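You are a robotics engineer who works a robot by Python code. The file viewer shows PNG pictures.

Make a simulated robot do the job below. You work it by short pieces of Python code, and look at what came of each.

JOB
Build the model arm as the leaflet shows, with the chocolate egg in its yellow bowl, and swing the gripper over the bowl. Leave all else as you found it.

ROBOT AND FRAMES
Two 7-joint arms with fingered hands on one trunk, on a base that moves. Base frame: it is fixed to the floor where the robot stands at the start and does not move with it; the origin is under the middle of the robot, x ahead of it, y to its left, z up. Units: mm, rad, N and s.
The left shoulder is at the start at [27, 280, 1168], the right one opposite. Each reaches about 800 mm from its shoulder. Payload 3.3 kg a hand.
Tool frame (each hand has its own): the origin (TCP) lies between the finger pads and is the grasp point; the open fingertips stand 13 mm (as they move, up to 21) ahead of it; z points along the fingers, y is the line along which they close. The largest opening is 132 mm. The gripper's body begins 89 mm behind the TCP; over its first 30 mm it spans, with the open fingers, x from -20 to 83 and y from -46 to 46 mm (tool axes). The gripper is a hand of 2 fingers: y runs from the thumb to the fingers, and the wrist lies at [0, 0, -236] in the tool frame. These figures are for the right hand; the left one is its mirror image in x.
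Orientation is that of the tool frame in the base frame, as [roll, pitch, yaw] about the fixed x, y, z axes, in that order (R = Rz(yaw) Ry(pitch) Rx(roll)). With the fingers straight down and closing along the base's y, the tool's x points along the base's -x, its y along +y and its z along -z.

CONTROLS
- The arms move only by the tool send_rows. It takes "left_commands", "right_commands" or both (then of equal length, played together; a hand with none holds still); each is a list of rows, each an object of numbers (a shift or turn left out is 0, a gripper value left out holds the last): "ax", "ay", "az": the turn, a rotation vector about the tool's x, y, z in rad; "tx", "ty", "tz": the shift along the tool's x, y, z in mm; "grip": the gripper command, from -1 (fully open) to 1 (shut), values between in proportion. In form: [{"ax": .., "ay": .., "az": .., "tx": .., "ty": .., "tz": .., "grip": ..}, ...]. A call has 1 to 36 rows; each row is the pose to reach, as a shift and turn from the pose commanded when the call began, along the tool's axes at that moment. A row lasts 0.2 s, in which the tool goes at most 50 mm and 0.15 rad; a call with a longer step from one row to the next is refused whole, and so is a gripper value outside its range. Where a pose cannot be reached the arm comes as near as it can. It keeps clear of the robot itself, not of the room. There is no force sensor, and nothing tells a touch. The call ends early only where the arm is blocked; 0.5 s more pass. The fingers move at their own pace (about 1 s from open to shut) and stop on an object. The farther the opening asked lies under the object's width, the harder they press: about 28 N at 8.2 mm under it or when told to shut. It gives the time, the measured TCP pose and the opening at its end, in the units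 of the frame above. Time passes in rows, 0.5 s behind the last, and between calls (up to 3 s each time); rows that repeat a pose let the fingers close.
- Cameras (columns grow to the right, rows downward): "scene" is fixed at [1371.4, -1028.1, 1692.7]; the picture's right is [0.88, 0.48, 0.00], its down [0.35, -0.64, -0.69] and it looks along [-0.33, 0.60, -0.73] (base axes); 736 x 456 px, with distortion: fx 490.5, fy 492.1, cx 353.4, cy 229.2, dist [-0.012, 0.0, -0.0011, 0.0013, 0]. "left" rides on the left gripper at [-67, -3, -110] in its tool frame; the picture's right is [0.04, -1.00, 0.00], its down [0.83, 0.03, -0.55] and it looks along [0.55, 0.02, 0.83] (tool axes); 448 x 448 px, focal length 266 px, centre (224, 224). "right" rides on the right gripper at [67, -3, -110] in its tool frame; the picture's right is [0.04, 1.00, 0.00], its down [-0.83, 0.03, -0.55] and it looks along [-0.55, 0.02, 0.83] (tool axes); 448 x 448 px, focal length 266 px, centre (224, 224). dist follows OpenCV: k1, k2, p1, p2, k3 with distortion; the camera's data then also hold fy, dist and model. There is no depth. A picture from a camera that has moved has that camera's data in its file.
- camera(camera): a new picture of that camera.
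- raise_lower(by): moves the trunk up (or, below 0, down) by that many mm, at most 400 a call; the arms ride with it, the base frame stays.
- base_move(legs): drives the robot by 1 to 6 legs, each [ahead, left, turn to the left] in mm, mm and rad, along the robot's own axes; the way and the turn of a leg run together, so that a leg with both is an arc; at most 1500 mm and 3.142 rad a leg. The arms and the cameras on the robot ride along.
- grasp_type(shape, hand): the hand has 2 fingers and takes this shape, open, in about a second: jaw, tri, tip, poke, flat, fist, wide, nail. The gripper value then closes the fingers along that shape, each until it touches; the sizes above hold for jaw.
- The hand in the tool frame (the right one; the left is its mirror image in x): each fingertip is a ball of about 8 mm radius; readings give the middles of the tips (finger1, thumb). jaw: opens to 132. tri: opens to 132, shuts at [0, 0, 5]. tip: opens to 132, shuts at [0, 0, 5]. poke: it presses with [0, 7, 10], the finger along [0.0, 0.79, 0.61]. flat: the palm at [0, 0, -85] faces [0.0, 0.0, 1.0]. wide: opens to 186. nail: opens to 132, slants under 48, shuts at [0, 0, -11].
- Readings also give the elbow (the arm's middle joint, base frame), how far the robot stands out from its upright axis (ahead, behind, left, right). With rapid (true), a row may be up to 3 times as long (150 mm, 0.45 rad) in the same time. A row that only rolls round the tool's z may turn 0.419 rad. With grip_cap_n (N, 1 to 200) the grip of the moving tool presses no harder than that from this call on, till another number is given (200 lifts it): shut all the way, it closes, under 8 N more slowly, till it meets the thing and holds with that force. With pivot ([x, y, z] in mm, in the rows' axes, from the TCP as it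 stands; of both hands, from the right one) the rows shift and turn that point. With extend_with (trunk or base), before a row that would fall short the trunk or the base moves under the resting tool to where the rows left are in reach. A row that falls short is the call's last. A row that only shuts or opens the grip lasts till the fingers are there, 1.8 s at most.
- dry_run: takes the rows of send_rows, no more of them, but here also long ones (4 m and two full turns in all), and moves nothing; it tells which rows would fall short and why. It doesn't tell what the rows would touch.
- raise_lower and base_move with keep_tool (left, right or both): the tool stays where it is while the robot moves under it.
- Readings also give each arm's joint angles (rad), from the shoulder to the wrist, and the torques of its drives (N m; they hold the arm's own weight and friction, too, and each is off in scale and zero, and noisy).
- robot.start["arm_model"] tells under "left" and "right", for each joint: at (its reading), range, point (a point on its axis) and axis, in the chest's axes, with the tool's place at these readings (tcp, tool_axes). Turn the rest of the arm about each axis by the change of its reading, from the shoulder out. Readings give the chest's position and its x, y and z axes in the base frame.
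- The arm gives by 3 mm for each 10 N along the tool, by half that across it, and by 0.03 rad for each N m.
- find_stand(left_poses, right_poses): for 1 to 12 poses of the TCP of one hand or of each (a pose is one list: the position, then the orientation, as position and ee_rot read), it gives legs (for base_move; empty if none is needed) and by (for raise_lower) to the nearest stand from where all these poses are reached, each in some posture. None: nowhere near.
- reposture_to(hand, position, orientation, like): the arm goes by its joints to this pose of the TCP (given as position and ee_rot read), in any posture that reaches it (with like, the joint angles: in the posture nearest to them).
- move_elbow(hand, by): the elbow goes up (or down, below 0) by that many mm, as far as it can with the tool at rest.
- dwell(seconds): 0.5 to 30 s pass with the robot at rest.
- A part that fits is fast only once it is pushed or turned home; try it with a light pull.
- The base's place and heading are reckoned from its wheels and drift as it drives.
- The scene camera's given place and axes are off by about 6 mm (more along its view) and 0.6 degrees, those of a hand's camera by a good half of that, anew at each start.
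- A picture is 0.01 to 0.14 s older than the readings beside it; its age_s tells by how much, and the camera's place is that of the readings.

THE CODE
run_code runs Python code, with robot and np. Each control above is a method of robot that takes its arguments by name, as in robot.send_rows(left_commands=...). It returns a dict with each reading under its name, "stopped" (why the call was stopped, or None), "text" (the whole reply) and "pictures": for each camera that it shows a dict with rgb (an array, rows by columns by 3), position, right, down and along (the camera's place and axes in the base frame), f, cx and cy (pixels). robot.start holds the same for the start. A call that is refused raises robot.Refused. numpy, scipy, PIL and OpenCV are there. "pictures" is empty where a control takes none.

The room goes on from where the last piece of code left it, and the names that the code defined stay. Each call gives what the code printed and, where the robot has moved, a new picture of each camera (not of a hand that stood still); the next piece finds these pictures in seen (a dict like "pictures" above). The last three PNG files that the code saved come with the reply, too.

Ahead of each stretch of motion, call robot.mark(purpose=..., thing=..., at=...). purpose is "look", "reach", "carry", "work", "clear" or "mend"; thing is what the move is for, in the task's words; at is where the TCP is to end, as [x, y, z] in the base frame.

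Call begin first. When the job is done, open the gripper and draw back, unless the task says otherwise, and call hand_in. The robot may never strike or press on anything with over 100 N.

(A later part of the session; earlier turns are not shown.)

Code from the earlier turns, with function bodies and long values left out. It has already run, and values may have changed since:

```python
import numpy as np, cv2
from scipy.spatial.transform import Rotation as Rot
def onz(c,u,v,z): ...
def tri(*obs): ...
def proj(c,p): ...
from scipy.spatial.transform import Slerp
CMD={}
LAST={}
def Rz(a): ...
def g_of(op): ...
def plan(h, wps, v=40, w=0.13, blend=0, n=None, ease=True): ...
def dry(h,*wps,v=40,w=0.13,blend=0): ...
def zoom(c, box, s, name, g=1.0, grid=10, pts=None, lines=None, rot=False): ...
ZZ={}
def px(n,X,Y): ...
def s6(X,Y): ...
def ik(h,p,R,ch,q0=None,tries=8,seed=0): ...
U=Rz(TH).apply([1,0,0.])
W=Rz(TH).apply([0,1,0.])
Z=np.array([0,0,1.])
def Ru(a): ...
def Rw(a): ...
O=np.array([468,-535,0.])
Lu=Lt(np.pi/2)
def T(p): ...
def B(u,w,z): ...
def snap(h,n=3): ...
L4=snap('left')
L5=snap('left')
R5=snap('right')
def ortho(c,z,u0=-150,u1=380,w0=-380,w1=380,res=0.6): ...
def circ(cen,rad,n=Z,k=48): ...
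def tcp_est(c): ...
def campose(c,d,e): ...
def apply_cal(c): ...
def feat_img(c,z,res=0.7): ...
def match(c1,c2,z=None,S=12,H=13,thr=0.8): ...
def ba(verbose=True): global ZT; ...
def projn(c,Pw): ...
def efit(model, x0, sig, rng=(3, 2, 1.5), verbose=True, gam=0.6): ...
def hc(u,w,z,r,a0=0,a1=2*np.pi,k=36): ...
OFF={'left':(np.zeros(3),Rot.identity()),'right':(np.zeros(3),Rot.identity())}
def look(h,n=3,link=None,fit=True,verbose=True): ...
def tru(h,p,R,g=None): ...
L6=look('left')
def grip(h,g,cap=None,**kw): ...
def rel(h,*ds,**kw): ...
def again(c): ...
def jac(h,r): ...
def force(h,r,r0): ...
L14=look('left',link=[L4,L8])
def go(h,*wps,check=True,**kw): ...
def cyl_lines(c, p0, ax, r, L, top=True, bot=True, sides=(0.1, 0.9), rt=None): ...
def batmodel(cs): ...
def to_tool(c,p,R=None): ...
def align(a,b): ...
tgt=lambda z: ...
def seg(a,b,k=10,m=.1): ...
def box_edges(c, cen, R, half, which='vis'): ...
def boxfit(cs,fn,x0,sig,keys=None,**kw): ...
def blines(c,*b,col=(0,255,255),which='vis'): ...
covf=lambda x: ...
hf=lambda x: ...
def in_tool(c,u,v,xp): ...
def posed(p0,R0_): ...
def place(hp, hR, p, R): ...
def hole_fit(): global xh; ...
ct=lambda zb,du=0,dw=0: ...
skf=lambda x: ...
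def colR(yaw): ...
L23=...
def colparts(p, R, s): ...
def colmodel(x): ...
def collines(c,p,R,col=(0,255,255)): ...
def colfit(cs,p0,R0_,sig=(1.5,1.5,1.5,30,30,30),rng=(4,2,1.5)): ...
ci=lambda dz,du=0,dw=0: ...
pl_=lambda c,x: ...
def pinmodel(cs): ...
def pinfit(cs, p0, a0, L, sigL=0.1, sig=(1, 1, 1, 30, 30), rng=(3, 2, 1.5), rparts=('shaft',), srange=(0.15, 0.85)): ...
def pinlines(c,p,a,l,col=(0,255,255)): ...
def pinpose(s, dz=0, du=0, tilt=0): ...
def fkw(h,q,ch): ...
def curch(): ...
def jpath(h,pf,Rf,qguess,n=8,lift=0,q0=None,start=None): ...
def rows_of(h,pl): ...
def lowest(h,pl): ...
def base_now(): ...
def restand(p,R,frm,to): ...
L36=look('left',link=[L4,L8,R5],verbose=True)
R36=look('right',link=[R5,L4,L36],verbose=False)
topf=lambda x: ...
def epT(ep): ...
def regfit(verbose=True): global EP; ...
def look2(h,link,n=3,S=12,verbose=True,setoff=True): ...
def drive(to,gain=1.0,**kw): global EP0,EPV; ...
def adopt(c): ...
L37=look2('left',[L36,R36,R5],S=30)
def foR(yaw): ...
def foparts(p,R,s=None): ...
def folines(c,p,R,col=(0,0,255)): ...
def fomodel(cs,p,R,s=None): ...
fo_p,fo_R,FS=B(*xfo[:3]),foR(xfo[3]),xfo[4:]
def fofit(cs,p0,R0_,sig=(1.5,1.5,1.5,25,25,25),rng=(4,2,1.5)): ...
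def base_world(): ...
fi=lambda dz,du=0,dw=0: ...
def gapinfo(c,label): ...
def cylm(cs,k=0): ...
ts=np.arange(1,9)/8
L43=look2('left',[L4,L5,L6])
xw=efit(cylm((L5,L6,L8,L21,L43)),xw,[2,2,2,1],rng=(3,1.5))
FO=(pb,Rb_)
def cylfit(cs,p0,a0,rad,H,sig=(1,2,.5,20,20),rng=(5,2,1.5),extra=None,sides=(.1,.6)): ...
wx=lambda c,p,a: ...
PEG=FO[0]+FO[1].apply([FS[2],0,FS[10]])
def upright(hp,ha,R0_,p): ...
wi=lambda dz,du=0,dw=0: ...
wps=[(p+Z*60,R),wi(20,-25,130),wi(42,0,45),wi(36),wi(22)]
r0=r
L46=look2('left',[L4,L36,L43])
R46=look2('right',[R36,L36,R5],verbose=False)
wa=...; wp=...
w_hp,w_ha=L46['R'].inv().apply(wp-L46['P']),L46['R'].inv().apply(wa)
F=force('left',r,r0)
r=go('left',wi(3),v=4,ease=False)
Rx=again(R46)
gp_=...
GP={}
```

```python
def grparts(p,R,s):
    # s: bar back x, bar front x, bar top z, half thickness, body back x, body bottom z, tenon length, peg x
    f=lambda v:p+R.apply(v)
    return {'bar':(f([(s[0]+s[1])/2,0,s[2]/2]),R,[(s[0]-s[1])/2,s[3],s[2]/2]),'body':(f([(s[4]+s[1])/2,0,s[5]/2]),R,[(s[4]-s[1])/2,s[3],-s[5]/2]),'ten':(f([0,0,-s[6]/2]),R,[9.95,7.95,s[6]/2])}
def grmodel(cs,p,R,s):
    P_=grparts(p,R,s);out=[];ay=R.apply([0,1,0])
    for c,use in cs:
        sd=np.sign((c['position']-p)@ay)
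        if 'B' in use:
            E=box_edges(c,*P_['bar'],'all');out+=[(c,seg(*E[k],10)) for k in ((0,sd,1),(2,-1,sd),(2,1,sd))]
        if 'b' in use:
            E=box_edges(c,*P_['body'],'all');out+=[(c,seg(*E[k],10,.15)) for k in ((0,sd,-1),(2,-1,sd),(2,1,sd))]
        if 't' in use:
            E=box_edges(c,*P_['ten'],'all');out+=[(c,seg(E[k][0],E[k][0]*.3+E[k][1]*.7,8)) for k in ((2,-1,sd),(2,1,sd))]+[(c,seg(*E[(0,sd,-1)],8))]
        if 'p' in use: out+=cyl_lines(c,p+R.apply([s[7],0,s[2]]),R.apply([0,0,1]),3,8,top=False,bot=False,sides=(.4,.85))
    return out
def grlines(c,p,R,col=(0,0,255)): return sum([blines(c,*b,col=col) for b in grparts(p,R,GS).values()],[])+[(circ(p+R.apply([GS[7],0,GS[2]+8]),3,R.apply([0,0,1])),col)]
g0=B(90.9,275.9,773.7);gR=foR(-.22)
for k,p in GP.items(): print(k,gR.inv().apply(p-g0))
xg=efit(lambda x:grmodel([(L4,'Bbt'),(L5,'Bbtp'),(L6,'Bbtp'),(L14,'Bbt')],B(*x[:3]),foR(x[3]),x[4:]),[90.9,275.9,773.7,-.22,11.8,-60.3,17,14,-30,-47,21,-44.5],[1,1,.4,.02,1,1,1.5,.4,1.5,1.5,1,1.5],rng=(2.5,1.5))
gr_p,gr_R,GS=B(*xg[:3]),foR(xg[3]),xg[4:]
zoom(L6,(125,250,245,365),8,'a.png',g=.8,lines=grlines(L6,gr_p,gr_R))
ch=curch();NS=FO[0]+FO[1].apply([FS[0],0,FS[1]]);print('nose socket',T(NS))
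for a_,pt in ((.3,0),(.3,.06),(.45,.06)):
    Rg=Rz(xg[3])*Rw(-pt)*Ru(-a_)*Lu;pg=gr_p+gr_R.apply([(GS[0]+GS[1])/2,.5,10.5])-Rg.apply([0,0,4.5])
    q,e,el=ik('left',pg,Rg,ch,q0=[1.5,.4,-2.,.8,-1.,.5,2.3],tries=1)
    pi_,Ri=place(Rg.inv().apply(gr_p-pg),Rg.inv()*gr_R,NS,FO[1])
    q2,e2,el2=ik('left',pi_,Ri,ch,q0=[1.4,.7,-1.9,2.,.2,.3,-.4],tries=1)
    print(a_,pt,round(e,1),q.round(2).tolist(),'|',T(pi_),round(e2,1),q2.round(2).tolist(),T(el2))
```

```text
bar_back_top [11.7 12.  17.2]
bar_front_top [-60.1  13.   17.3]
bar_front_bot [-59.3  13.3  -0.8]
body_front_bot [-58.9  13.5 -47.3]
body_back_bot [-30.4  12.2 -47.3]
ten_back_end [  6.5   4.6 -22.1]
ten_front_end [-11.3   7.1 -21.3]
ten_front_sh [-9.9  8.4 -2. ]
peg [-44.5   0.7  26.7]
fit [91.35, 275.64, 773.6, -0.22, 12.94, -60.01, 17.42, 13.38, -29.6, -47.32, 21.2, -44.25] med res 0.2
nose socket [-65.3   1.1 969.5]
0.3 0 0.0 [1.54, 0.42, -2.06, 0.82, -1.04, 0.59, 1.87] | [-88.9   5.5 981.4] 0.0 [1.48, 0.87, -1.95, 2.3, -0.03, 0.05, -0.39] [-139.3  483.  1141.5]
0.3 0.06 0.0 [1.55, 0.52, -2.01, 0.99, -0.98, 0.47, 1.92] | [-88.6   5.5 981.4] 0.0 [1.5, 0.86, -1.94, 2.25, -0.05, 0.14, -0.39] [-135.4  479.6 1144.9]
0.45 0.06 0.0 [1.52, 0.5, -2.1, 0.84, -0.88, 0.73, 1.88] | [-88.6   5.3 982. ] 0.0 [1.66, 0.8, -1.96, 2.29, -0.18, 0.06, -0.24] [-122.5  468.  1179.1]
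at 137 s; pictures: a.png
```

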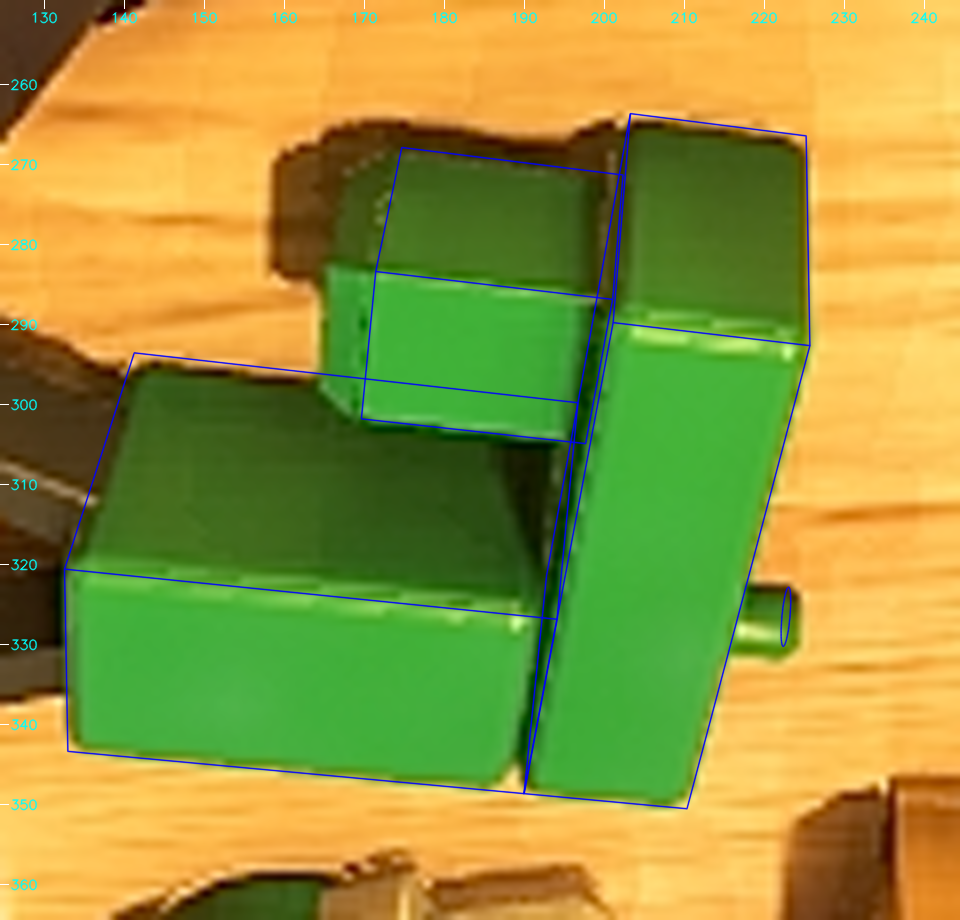

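```python
Rg=Rz(xg[3])*Rw(-.02)*Ru(-.35)*Lu;gx=(GS[0]+GS[1])/2
pg=gr_p+gr_R.apply([gx,.7,10.3])-Rg.apply([0,0,4.5]);pre=pg+Z*40
p,R=wi(.8)[:2];sl=Slerp([0,1],Rot.concatenate([R,Rg]))
wps=[(p+Z*36,R,g_of(48)),(B(92,110,990),sl(.3),g_of(70)),tru('left',pre+Z*35-W*20,sl(.9),g_of(90)),tru('left',pre,Rg,g_of(92))]
d=dry('left',*wps,tru('left',pg,Rg),blend=.7);assert 'every row' in d['text']
robot.mark(purpose='clear',thing='counterweight',at=(p+Z*36).tolist())
r=go('left',(p,R,g_of(46)),n=2,quiet=True)
robot.mark(purpose='reach',thing='gripper part',at=pg.tolist())
r=go('left',*wps,v=38,blend=.7)
L47=look2('left',[L4,L5,L23]);R47=look2('right',[R36,L36,R5],verbose=False)
xg=efit(lambda x:grmodel([(L4,'Bbt'),(L5,'Bbtp'),(L6,'Bbtp'),(L14,'Bbt'),(L47,'Bbt')],B(*x[:3]),foR(x[3]),x[4:]),xg,[1,1,.4,.02,1,1,1.5,.4,1.5,1.5,1,1.5],rng=(2.5,1.5))
gr_p,gr_R,GS=B(*xg[:3]),foR(xg[3]),xg[4:]
zoom(L47,(120,20,330,260),5,'a.png',g=.8,lines=grlines(L47,gr_p,gr_R));zoom(R47,(120,190,340,290),5,'b.png',g=.7,lines=folines(R47,*FO))
```

```text
every row is in reach
left fingertips at the last pose, as now bent (base frame): [[646.0, -282.0, 774.0], [608.0, -267.0, 774.0]]
left err [-0.2 -0.5  0.6] [ 0.  -5.  -3.8] mrad
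t 142.5 stopped None base [100.9, -484.2, -0.15]
left [627.1, -273.6, 818.6] [3.124, 0.349, 1.196] open 90.2 q [1.634, 0.478, -2.077, 0.909, -1.052, 0.644, 1.895] elbow [451.4, -138.4, 1172.3]
left err [-0.1 -1.7  0.1] [ 1.1  1.1 -1.7] mrad
m 41 m 43 m 5 EP [-1.   0.7  2. ] med px 0.1 e [ 0.5  1.4  0.2 -0.6 -1.6  0.8]
left true TCP [118.5 283.9 818.7] off [ 0.4 -0.4 -0.2] [-0.7  0.6 -1.6]
fit [91.47, 275.62, 773.49, -0.22, 13.21, -60.31, 17.54, 13.38, -29.2, -47.37, 21.22, -44.24] med res 0.23
at 143 s; pictures: scene, left, a.png, b.png
```

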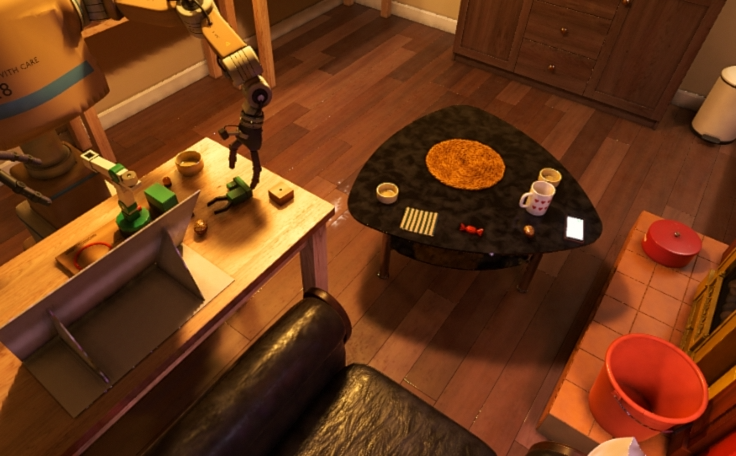

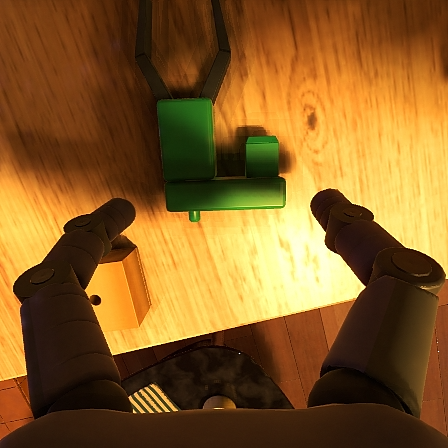

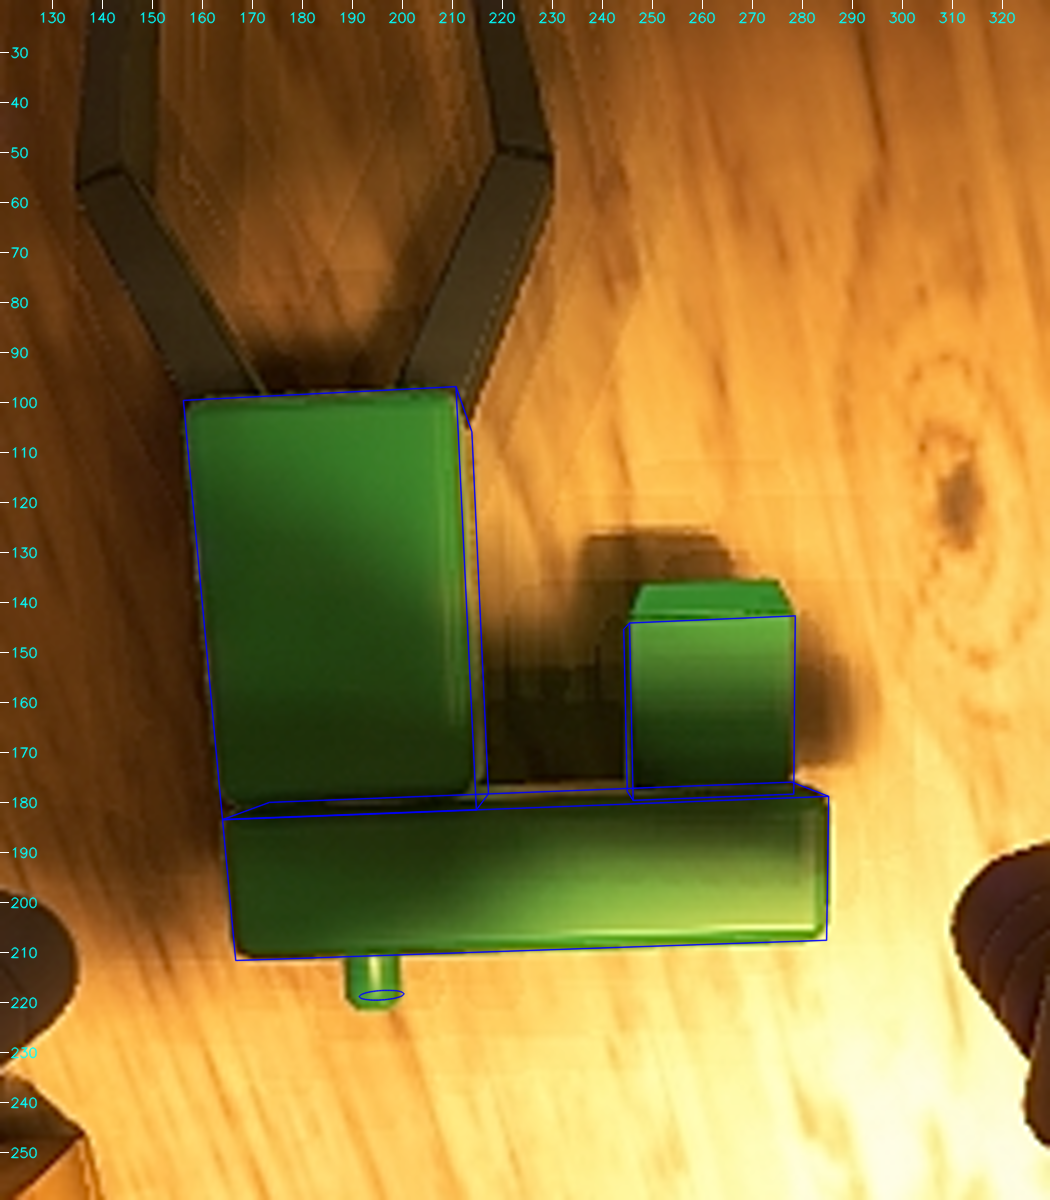

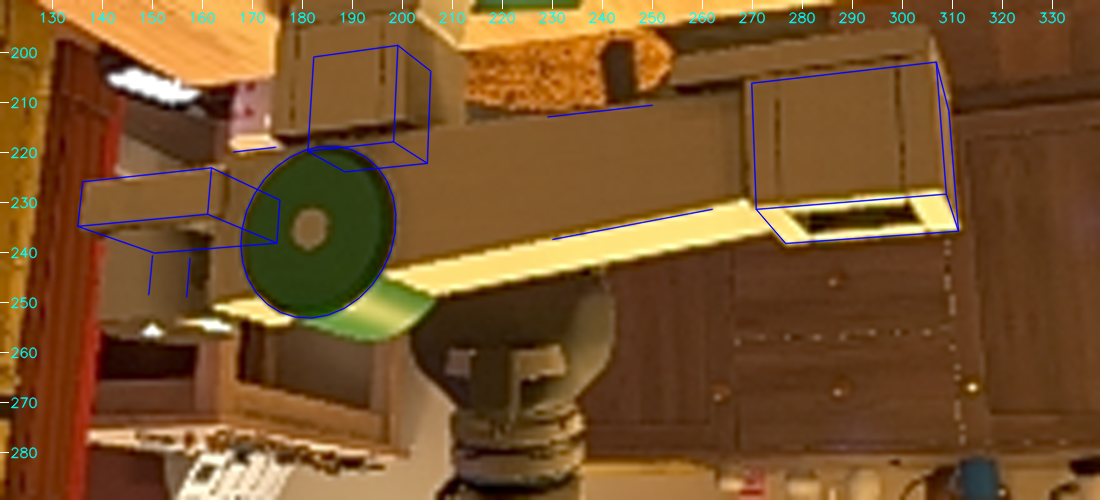

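```python
GS[7]=-45.2
gx=(GS[0]+GS[1])/2;pg=gr_p+gr_R.apply([gx,.9,10.0])-Rg.apply([0,0,4.5])
r=go('left',tru('left',pg,Rg,g_of(88)),v=16)
L48=look2('left',[L47,L5],verbose=False);bm=gr_R.inv().apply(L48['P']+L48['R'].apply([0,0,4.5])-gr_p);print('ball mid',bm,gx)
assert np.linalg.norm(bm-[gx,.9,10])<2.5
r=grip('left',1,26)
L49=look2('left',[L48],verbose=False)
def grfit(cs,p0,R0_,sig=(1.5,1.5,1.5,25,25,25),rng=(4,2,1.5)):
    pf=posed(p0,R0_);return pf(efit(lambda x:grmodel(cs,*pf(x),GS),np.zeros(6),sig,rng=rng))
pb,Rb_=grfit([(L49,'Bbt')],gr_p,gr_R,sig=(2,1,.7,15,15,25),rng=(6,3,1.5));gr_hp,gr_hR=to_tool(L49,pb,Rb_)
zoom(L49,(100,30,340,270),4,'a.png',g=.8,lines=grlines(L49,pb,Rb_))
gi=lambda dz,du=0,dw=0:tru('left',*place(gr_hp,gr_hR,NS+Z*dz+U*du+W*dw,FO[1]))
pf_,Rf,_=gi(48,0,55);p,R=CMD['left'];s0=p+Z*70
jp=jpath('left',pf_,Rf,[1.48,.87,-1.95,2.3,-.03,.05,-.39])
wps=[(s0,R)]+[(s0+(pf_-s0)*t**1.4+Z*(pf_[2]-s0[2])*(min(1,1.5*t)-t**1.4),R_) for t,(_,R_) in zip(ts,jp)]+[gi(45),gi(31)]
d=dry('left',*wps,gi(-6),blend=.7);pl_2=plan('left',wps,40,.138,.7);print(len(pl_2))
for p_,R_,g in pl_2[::3]: print(T(p_),'wrist',T(p_-R_.apply([0,0,236])),'cam',T(p_+R_.apply([-85,0,-110])),'tips',T(p_+R_.apply(gr_hp+gr_hR.apply([-45,0,-108]))))
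```

```text
t 143.8 stopped None base [100.9, -484.2, -0.15]
left [626.1, -275.8, 777.1] [3.124, 0.349, 1.196] open 86.9 q [1.534, 0.44, -2.082, 0.826, -0.986, 0.635, 1.88] elbow [453.3, -150.3, 1146.9]
left err [ 0.8 -2.  -1.4] [2.8 2.3 1.6] mrad
ball mid [-23.2   0.2   9. ] -23.5501940756319
t 145.2 stopped None base [100.9, -484.2, -0.15]
left [626.2, -275.8, 777.4] [3.122, 0.347, 1.194] open 67.8 q [1.534, 0.44, -2.08, 0.827, -0.986, 0.635, 1.881] elbow [453.3, -150.3, 1146.9]
left err [ 0.9 -2.  -1.1] [ 4.  -0.2  0.3] mrad
tips [[-0.1, 41.1, 4.7], [0.5, -44.1, 5.4]]
fit [-1.75, -0.17, 0.2, -1.43, -23.13, 17.27] med res 0.24
q0 [1.53, 0.44, -2.08, 0.83, -0.99, 0.64, 1.88] q1 [1.64, 1.11, -1.83, 2.4, -0.23, 0.2, -0.25] err 0.0
every row is in reach
left fingertips at the last pose, as now bent (base frame): [[339.0, -517.0, 972.0], [423.0, -528.0, 973.0]]
27
[117.4 281.4 798.2] wrist [ 131.1  361.5 1019.8] cam [105.5 241.  930.7] tips [112.3 161.1 794.8]
[110.6 274.1 868.8] wrist [ 121.4  363.4 1087. ] cam [  79.   245.4 1001.1] tips [ 80.7 157.5 870.2]
[ 94.1 256.5 904.2] wrist [ 100.6  363.7 1114.4] cam [  33.8  256.8 1029.5] tips [ 25.3 157.7 907.1]
[ 71.7 232.6 939.7] wrist [  73.3  360.2 1138.3] cam [  -7.8  268.8 1047.9] tips [-25.3 161.4 933.6]
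[ 45.3 204.3 975.4] wrist [  42.   353.6 1158.1] cam [ -41.1  276.8 1056.6] tips [-65.1 163.4 949.7]
[  15.3  172.3 1011.1] wrist [   8.3  343.3 1173.5] cam [ -64.6  275.6 1058.6] tips [-91.8 157.1 958. ]
[ -17.7  136.9 1027. ] wrist [ -26.7  328.4 1164.7] cam [ -78.9  261.2 1038.7] tips [-105.7  137.4  944.7]
[ -53.9   98.2 1028.5] wrist [ -62.   307.5 1137.4] cam [ -86.5  231.8 1007.9] tips [-109.9  101.6  922. ]
[ -88.3   47.9 1027.8] wrist [ -93.   269.9 1107.5] cam [-90.  180.1 984.9] tips [-108.3   43.   909.1]
at 145 s; pictures: scene, left, a.png
```

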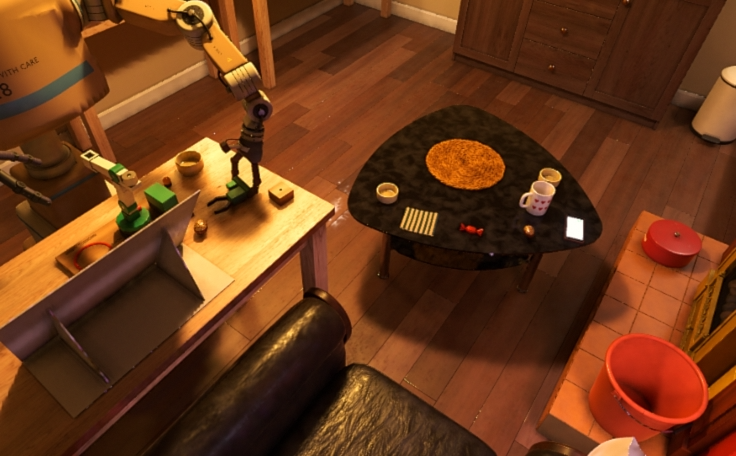

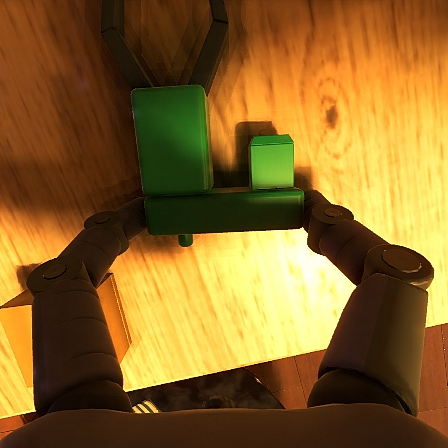

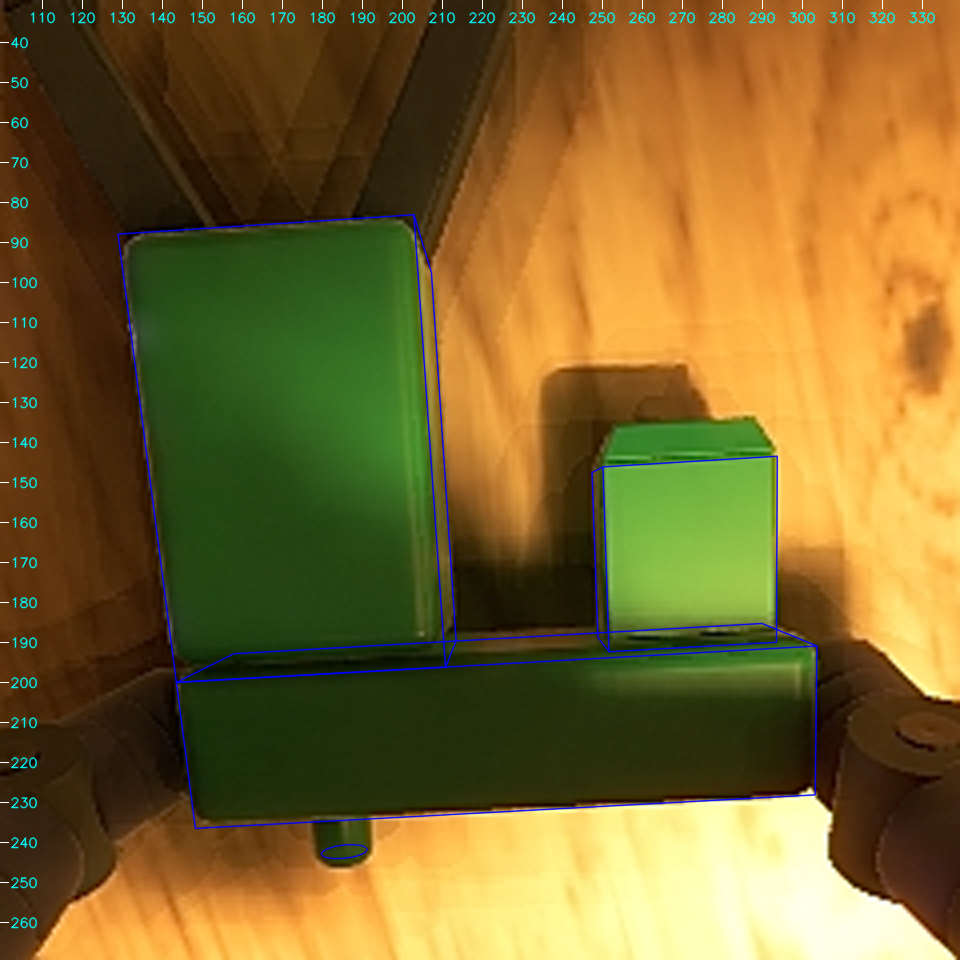

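```python
robot.mark(purpose='carry',thing='gripper part',at=gi(0)[0].tolist())
r=go('left',*wps,v=36,w=.135,blend=.6);r0=r
L50=look2('left',[L36,L37,R36]);R50=look2('right',[R36,L36,R5],verbose=False)
pa,Ra=L50['P']+L50['R'].apply(gr_hp),L50['R']*gr_hR
zoom(L50,(100,30,380,290),4,'a.png',g=.7,lines=grlines(L50,pa,Ra)+folines(L50,*FO,col=(0,255,255)));zoom(R50,(250,160,400,330),7,'b.png',g=.6,lines=grlines(R50,pa,Ra)+folines(R50,*FO,col=(0,255,255)))
```

```text
t 152.0 stopped None base [100.9, -484.2, -0.15]
left [379.5, -517.5, 1013.0] [-3.097, -1.227, -1.74] open 67.5 q [1.641, 0.869, -1.95, 2.367, -0.086, 0.003, -0.262] elbow [403.3, -39.8, 1173.2]
left err [-0.7 -0.7  1.5] [-1.4 -2.7  2.8] mrad
m 0 m 1 m 0 EP [-1.   0.8  2.3] med px 0.1 e [0. 0. 0. 0. 0. 0.]
left true TCP [ -91.     5.4 1011.8] off [ 1.4 -0.5 -0.2] [ 1.4  1.7 -3.1]
at 152 s; pictures: scene, left, a.png, b.png
```

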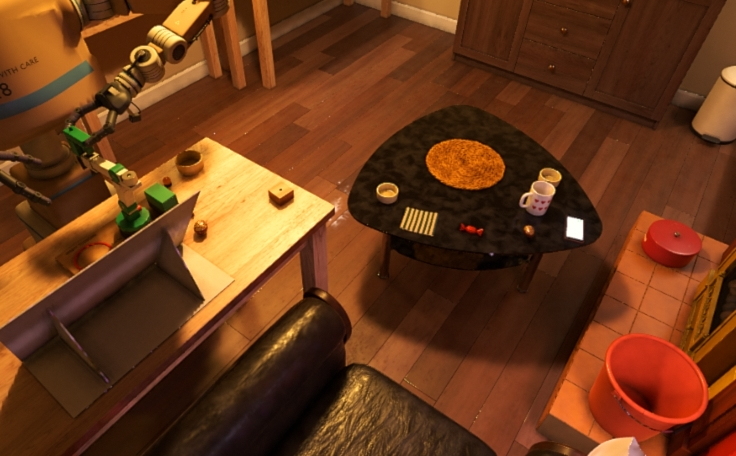

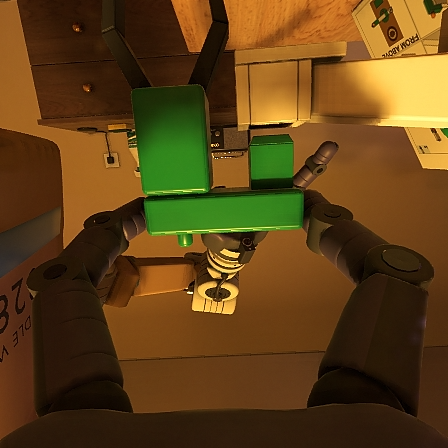

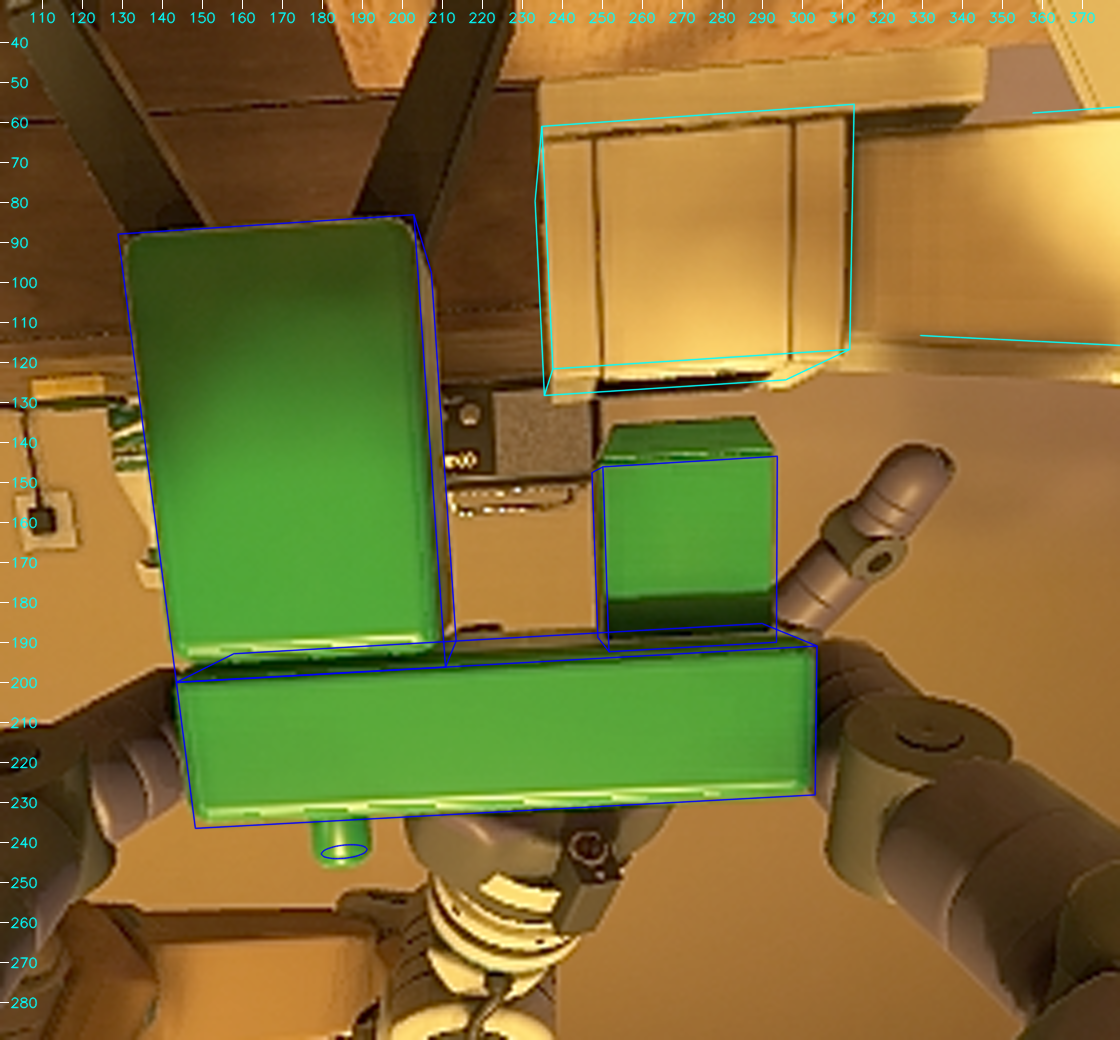

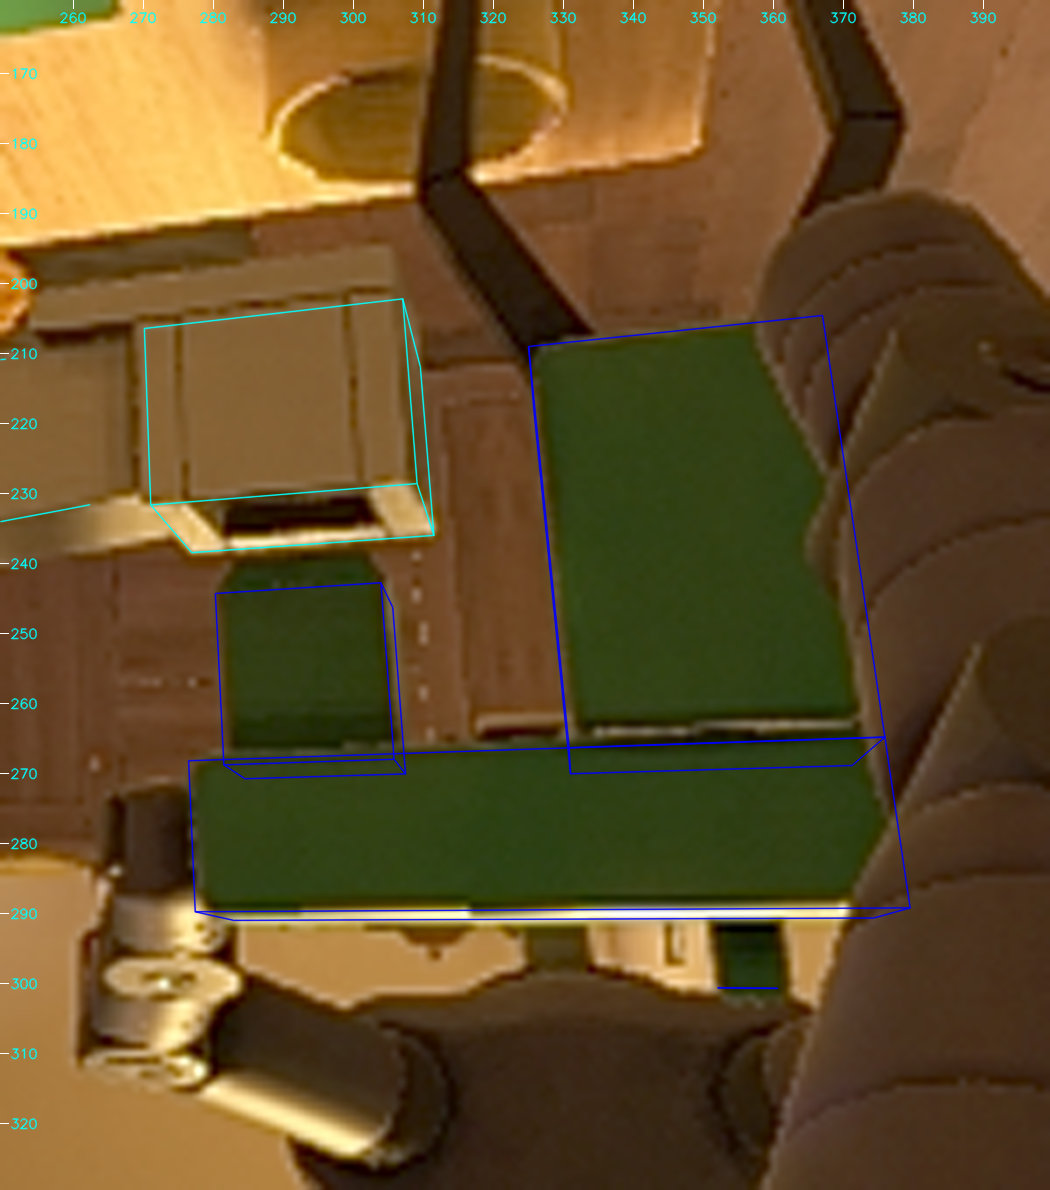

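```python
import inspect
print(GS, FO, NS, T(NS))
print(pa,Ra, T(pa))
print(OFF)
print(r0['text'])
```

```text
[ 13.2 -60.3  17.5  13.4 -29.2 -47.4  21.2 -45.2] (array([ 502.9, -537.4,  947.5]), Rotation.from_matrix(array([[ 1. ,  0.1,  0. ],
                            [-0.1,  1. ,  0. ],
                            [-0. , -0. ,  1. ]]))) [ 403.6 -524.4  969.5] [-65.3   1.1 969.5]
[ 403.2 -523.7 1001. ] Rotation.from_matrix(array([[ 1. ,  0.1,  0. ],
                            [-0.1,  1. ,  0. ],
                            [-0. , -0. ,  1. ]])) [ -65.8    1.7 1001. ]
{'left': (array([ 1.4, -0.5, -0.2]), Rotation.from_matrix(array([[ 1.,  0.,  0.],
                            [-0.,  1., -0.],
                            [-0.,  0.,  1.]]))), 'right': (array([ 0.3,  0.2, -0.2]), Rotation.from_matrix(array([[ 1., -0.,  0.],
                            [ 0.,  1., -0.],
                            [-0.,  0.,  1.]])))}
t: 152.0
left_position: [379.5, -517.5, 1013.0]
left_ee_rot: [-3.097, -1.227, -1.74]
left_opening: 67.5
left_shape: jaw
left_fingertips: [[-0.1, 41.1, 4.7], [0.5, -44.1, 5.4]]
left_joint angles: [1.641, 0.869, -1.95, 2.367, -0.086, 0.003, -0.262]
left_joint torques: [8.97, 0.56, 5.74, 0.87, 1.61, 0.33, -0.1]
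left_elbow: [403.3, -39.8, 1173.2]
right_position: [401.8, -653.6, 985.9]
right_ee_rot: [3.139, 0.69, -2.11]
right_opening: 131.9
right_shape: jaw
right_fingertips: [[0.7, 74.1, 4.7], [0.1, -73.5, 4.8]]
right_joint angles: [2.119, 0.915, -1.974, 2.484, -0.695, -0.059, 0.394]
right_joint torques: [9.46, -2.06, 4.37, -1.49, 0.94, -0.24, -0.04]
right_elbow: [229.2, -1004.0, 1264.5]
left joints allow a turn about the tool's z of: [2.618, -3.142]
trunk travel left (down, up): [-458.0, 303.0]
robot x, y, heading: [100.9, -484.2, -0.15]
stands out: [406.0, 301.0, 554.0, 564.0]
chest position: [110.4, -484.9, 1176.1]
chest axes: [[0.9885, -0.1472, -0.034], [0.1473, 0.9891, 0.0002], [0.0336, -0.0052, 0.9994]]
at 152 s; pictures: none, as the robot has not moved
```

```python
np.set_printoptions(precision=2,suppress=True)
try:
    pf_,Rf_=grfit([(L50,'Bbt'),(R50,'Bt')],pa,Ra)
    print(T(pf_),(Rf_*FO[1].inv()).as_rotvec()*1e3)
except Exception as e: print(e)
zoom(L50,(200,150,340,290),6,'a.png',g=.7,lines=grlines(L50,pa,Ra)+folines(L50,*FO,col=(0,255,0)))
zoom(L50,(200,150,340,290),6,'b.png',g=.7)
zoom(R50,(230,150,350,270),7,'c.png',g=.7)
print(proj(L50,NS),proj(R50,NS))
```

```text
fit [-0.13, -0.07, -0.03, -12.56, -3.33, 0.42] med res 0.28
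[ -65.9     1.63 1001.02] [-18.7   -3.53  -1.27]
[269.61 123.09] [291.73 233.81]
at 152 s; pictures: a.png, b.png, c.png
```

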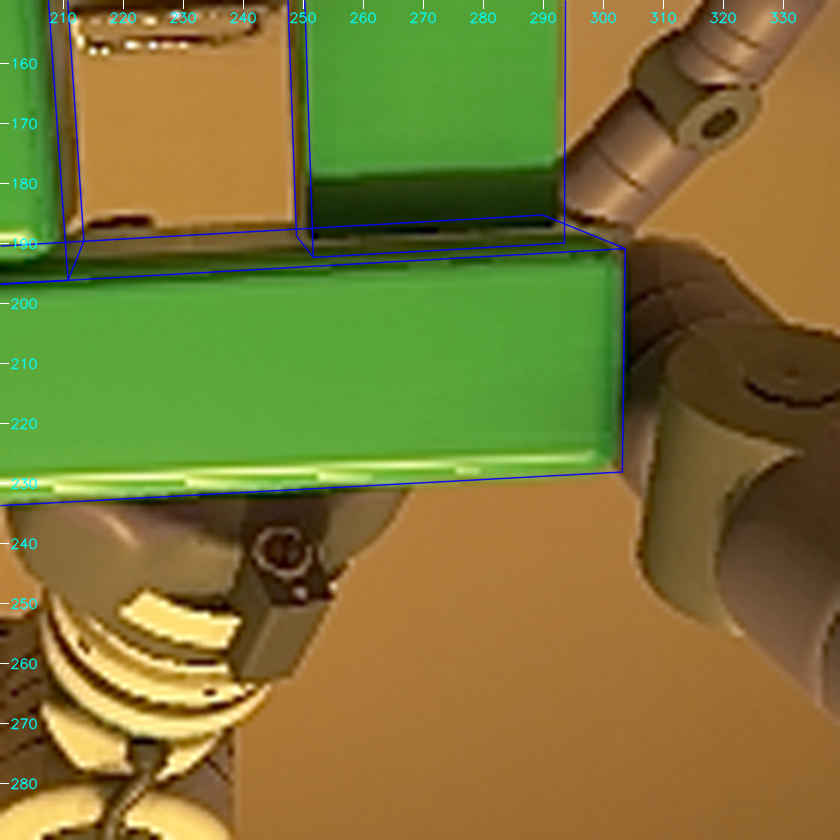

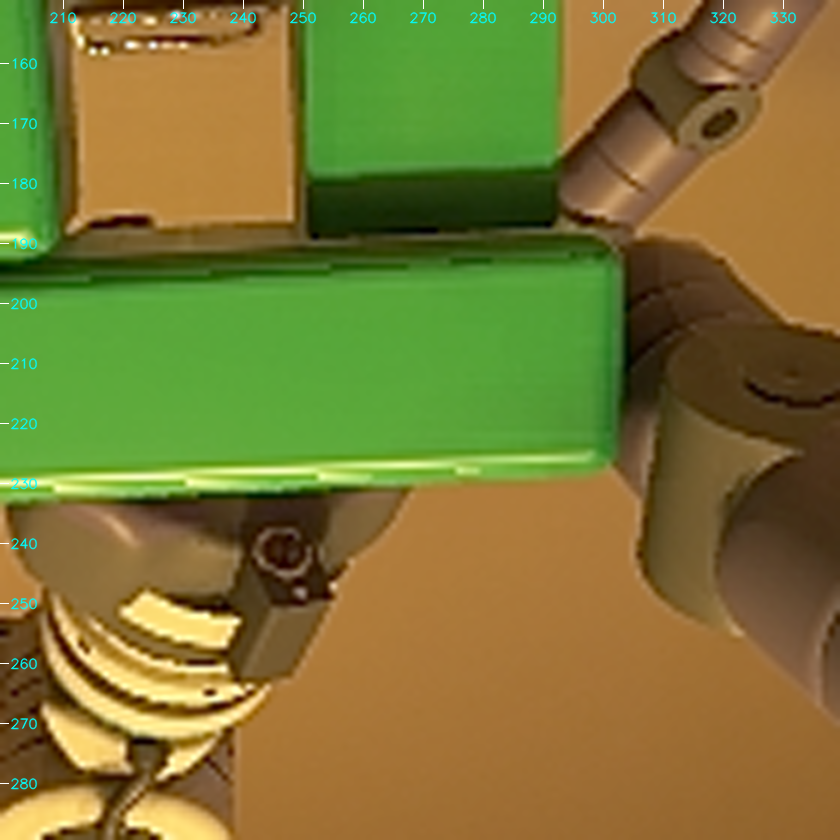

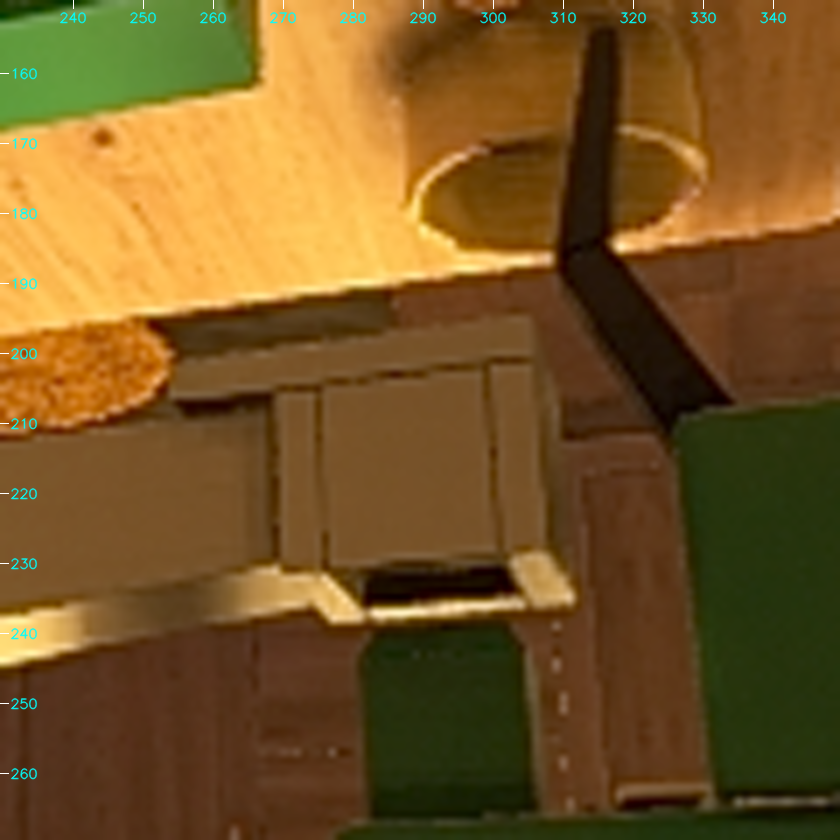

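```python
zoom(L50,(215,70,325,180),8,'a.png',g=.7,lines=grlines(L50,pa,Ra)+folines(L50,*FO,col=(0,255,0)))
zoom(L50,(215,70,325,180),8,'b.png',g=.7)
zoom(R50,(250,190,340,280),9,'c.png',g=.7,lines=grlines(R50,pa,Ra)+folines(R50,*FO,col=(0,255,0)))
```

```text
at 152 s; pictures: a.png, b.png, c.png
```

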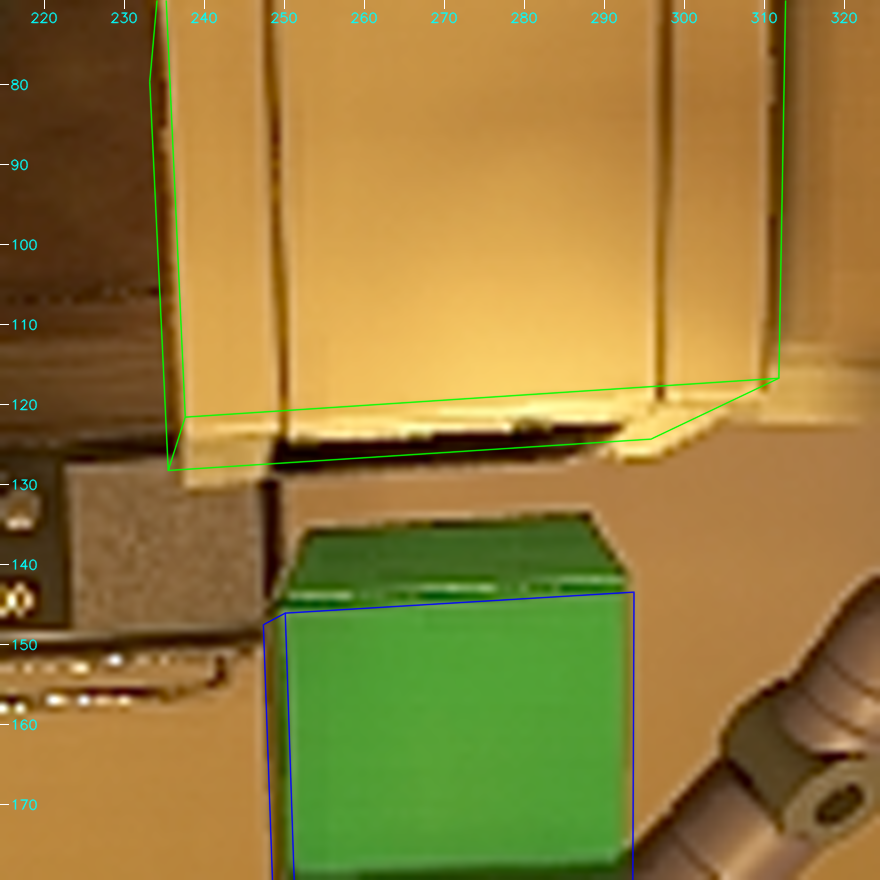

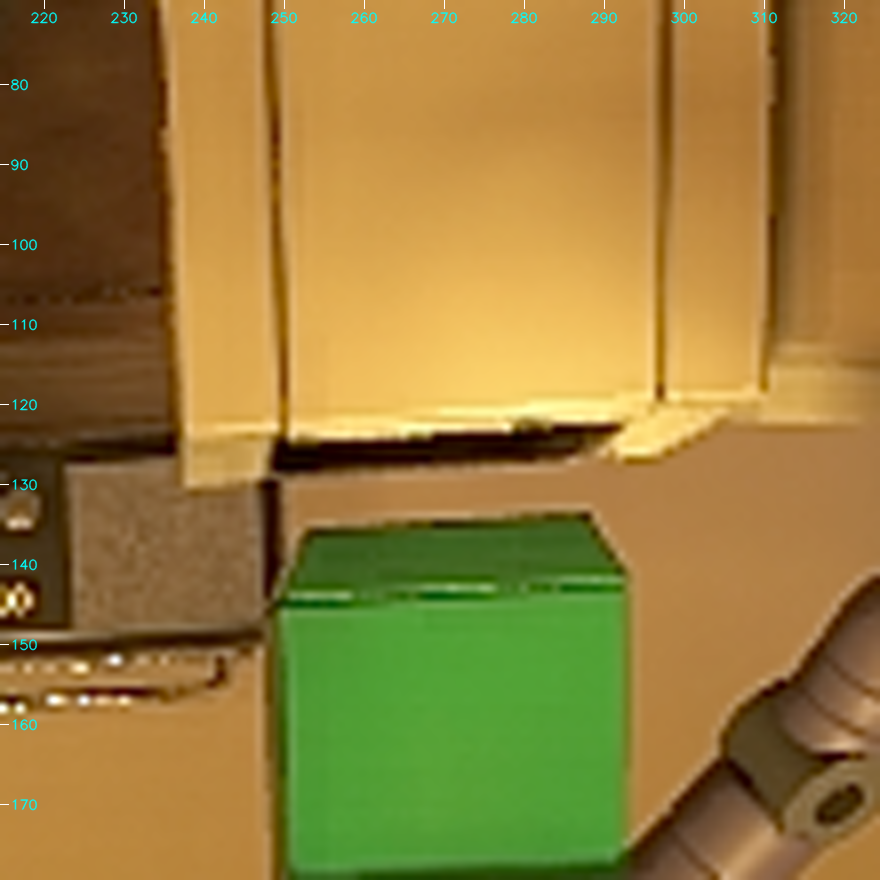

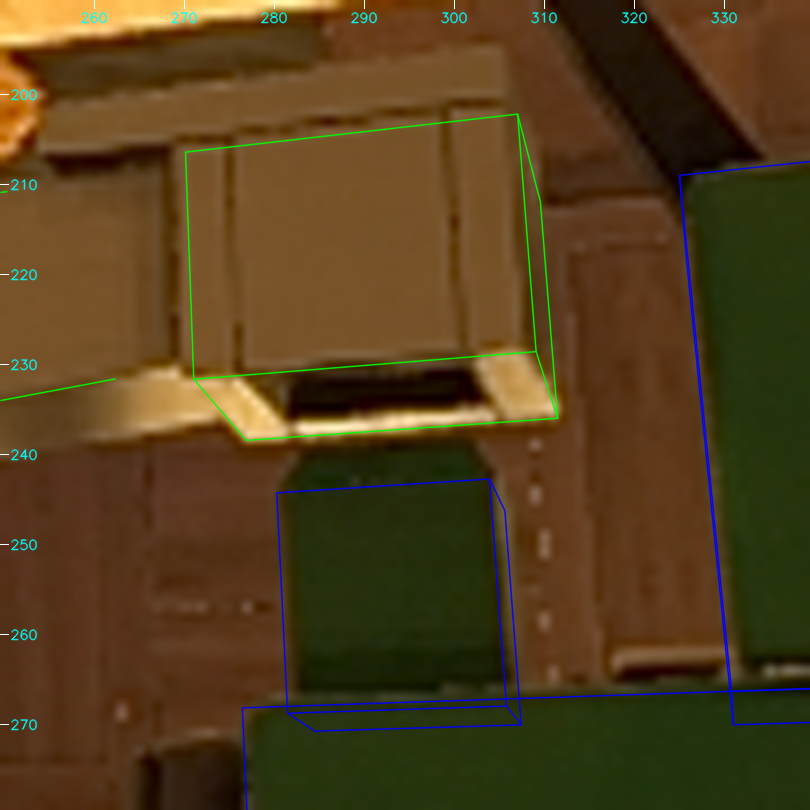

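```python
print(T(CMD['left'][0]), T(gi(31)[0]))
gr_hp,gr_hR=to_tool(L50,pa,Ra)
print(T(gi(31)[0]),(gi(31)[1]*CMD['left'][1].inv()).as_rotvec()*1e3)
robot.mark(purpose='carry',thing='gripper part into the nose socket',at=[float(x) for x in gi(0,.3)[0]])
r=go('left',gi(26.5,.3),gi(11,.3),v=5,ease=False)
force('left',r,r0)
print(T(np.array(r['left_position'])),T(CMD['left'][0]),r['left_opening'])
```

```text
[ -89.5     5.12 1011.52] [ -88.98    4.34 1011.03]
[ -88.98    4.34 1011.03] [5.8  2.04 1.72]
t 153.4 stopped None base [100.9, -484.2, -0.15]
left [380.9, -518.1, 995.6] [-3.075, -1.231, -1.763] open 64.6 q [1.587, 0.857, -1.962, 2.339, -0.065, 0.0, -0.326] elbow [403.5, -40.9, 1162.3]
left err [-0.01 -0.38  4.57] [-12.44 -11.25  -1.23] mrad
push force (u,w,z) [  0.32   1.21 -10.31]
[-88.64   3.96 995.6 ] [-88.68   4.34 991.03] 64.6
at 153 s; pictures: scene, left
```

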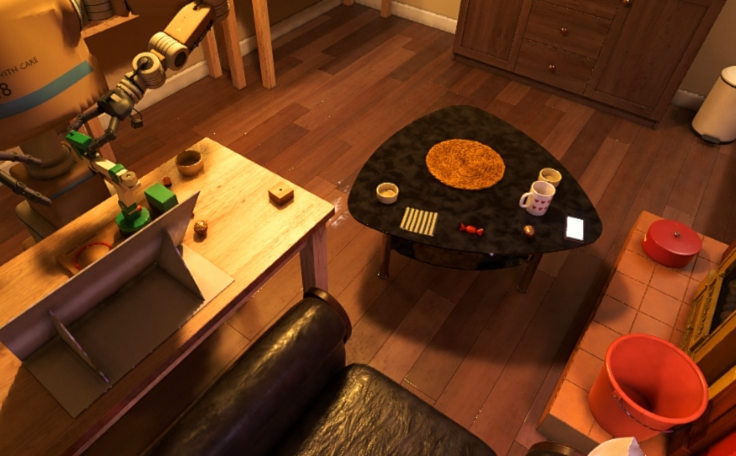

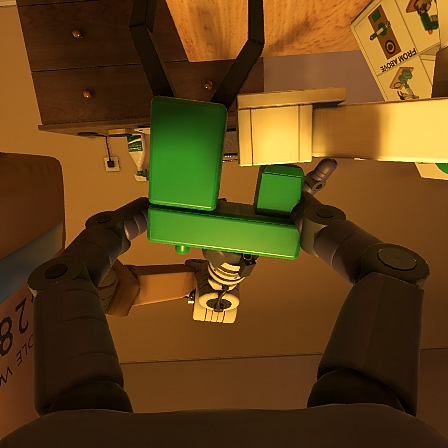

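```python
L51=look2('left',[L50],setoff=False) if False else None
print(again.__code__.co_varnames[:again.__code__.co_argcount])
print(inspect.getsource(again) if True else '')
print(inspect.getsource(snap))
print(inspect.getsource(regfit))
```

```text
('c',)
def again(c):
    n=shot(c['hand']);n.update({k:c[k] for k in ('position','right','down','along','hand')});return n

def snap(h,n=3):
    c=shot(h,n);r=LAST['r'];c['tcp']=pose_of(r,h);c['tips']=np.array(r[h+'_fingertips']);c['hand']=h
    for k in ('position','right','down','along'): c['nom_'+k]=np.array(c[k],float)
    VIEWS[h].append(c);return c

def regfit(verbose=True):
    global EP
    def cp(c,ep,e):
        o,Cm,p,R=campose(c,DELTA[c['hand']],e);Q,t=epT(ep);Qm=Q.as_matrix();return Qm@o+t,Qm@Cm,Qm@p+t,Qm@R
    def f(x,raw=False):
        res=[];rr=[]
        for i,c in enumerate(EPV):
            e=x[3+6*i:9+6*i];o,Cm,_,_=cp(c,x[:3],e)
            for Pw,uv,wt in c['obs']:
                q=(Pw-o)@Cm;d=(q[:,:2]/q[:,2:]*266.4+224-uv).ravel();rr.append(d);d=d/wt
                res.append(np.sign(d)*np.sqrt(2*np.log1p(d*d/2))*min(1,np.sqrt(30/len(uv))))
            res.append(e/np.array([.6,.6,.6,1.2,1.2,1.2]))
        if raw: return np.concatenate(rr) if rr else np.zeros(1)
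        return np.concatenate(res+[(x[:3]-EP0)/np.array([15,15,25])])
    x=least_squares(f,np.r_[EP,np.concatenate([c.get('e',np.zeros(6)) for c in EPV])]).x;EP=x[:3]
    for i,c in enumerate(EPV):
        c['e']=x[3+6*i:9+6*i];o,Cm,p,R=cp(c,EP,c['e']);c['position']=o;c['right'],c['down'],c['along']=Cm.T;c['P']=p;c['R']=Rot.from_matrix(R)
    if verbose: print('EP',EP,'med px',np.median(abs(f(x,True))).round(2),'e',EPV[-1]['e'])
at 153 s; pictures: none, as the robot has not moved
```

```python
L51=look2('left',[],setoff=False)
R51=again(R50)
zoom(L51,(130,60,340,270),4,'a.png',g=.7,lines=folines(L51,*FO,col=(0,255,0)))
zoom(R51,(230,150,410,330),5,'b.png',g=.6,lines=folines(R51,*FO,col=(0,255,0)))
zoom(R51,(0,0,448,448),2,'c.png',g=.7,grid=50)
print(LAST['r']['left_fingertips'])
```

```text
EP [-1.04  0.78  2.3 ] med px 0.1 e [0. 0. 0. 0. 0. 0.]
left true TCP [-90.08   4.31 994.28] off [ 1.43 -0.45 -0.24] [ 1.35  1.71 -3.08]
[[-0.1, 41.1, 4.7], [0.7, -40.3, 3.5]]
at 154 s; pictures: a.png, b.png, c.png
```

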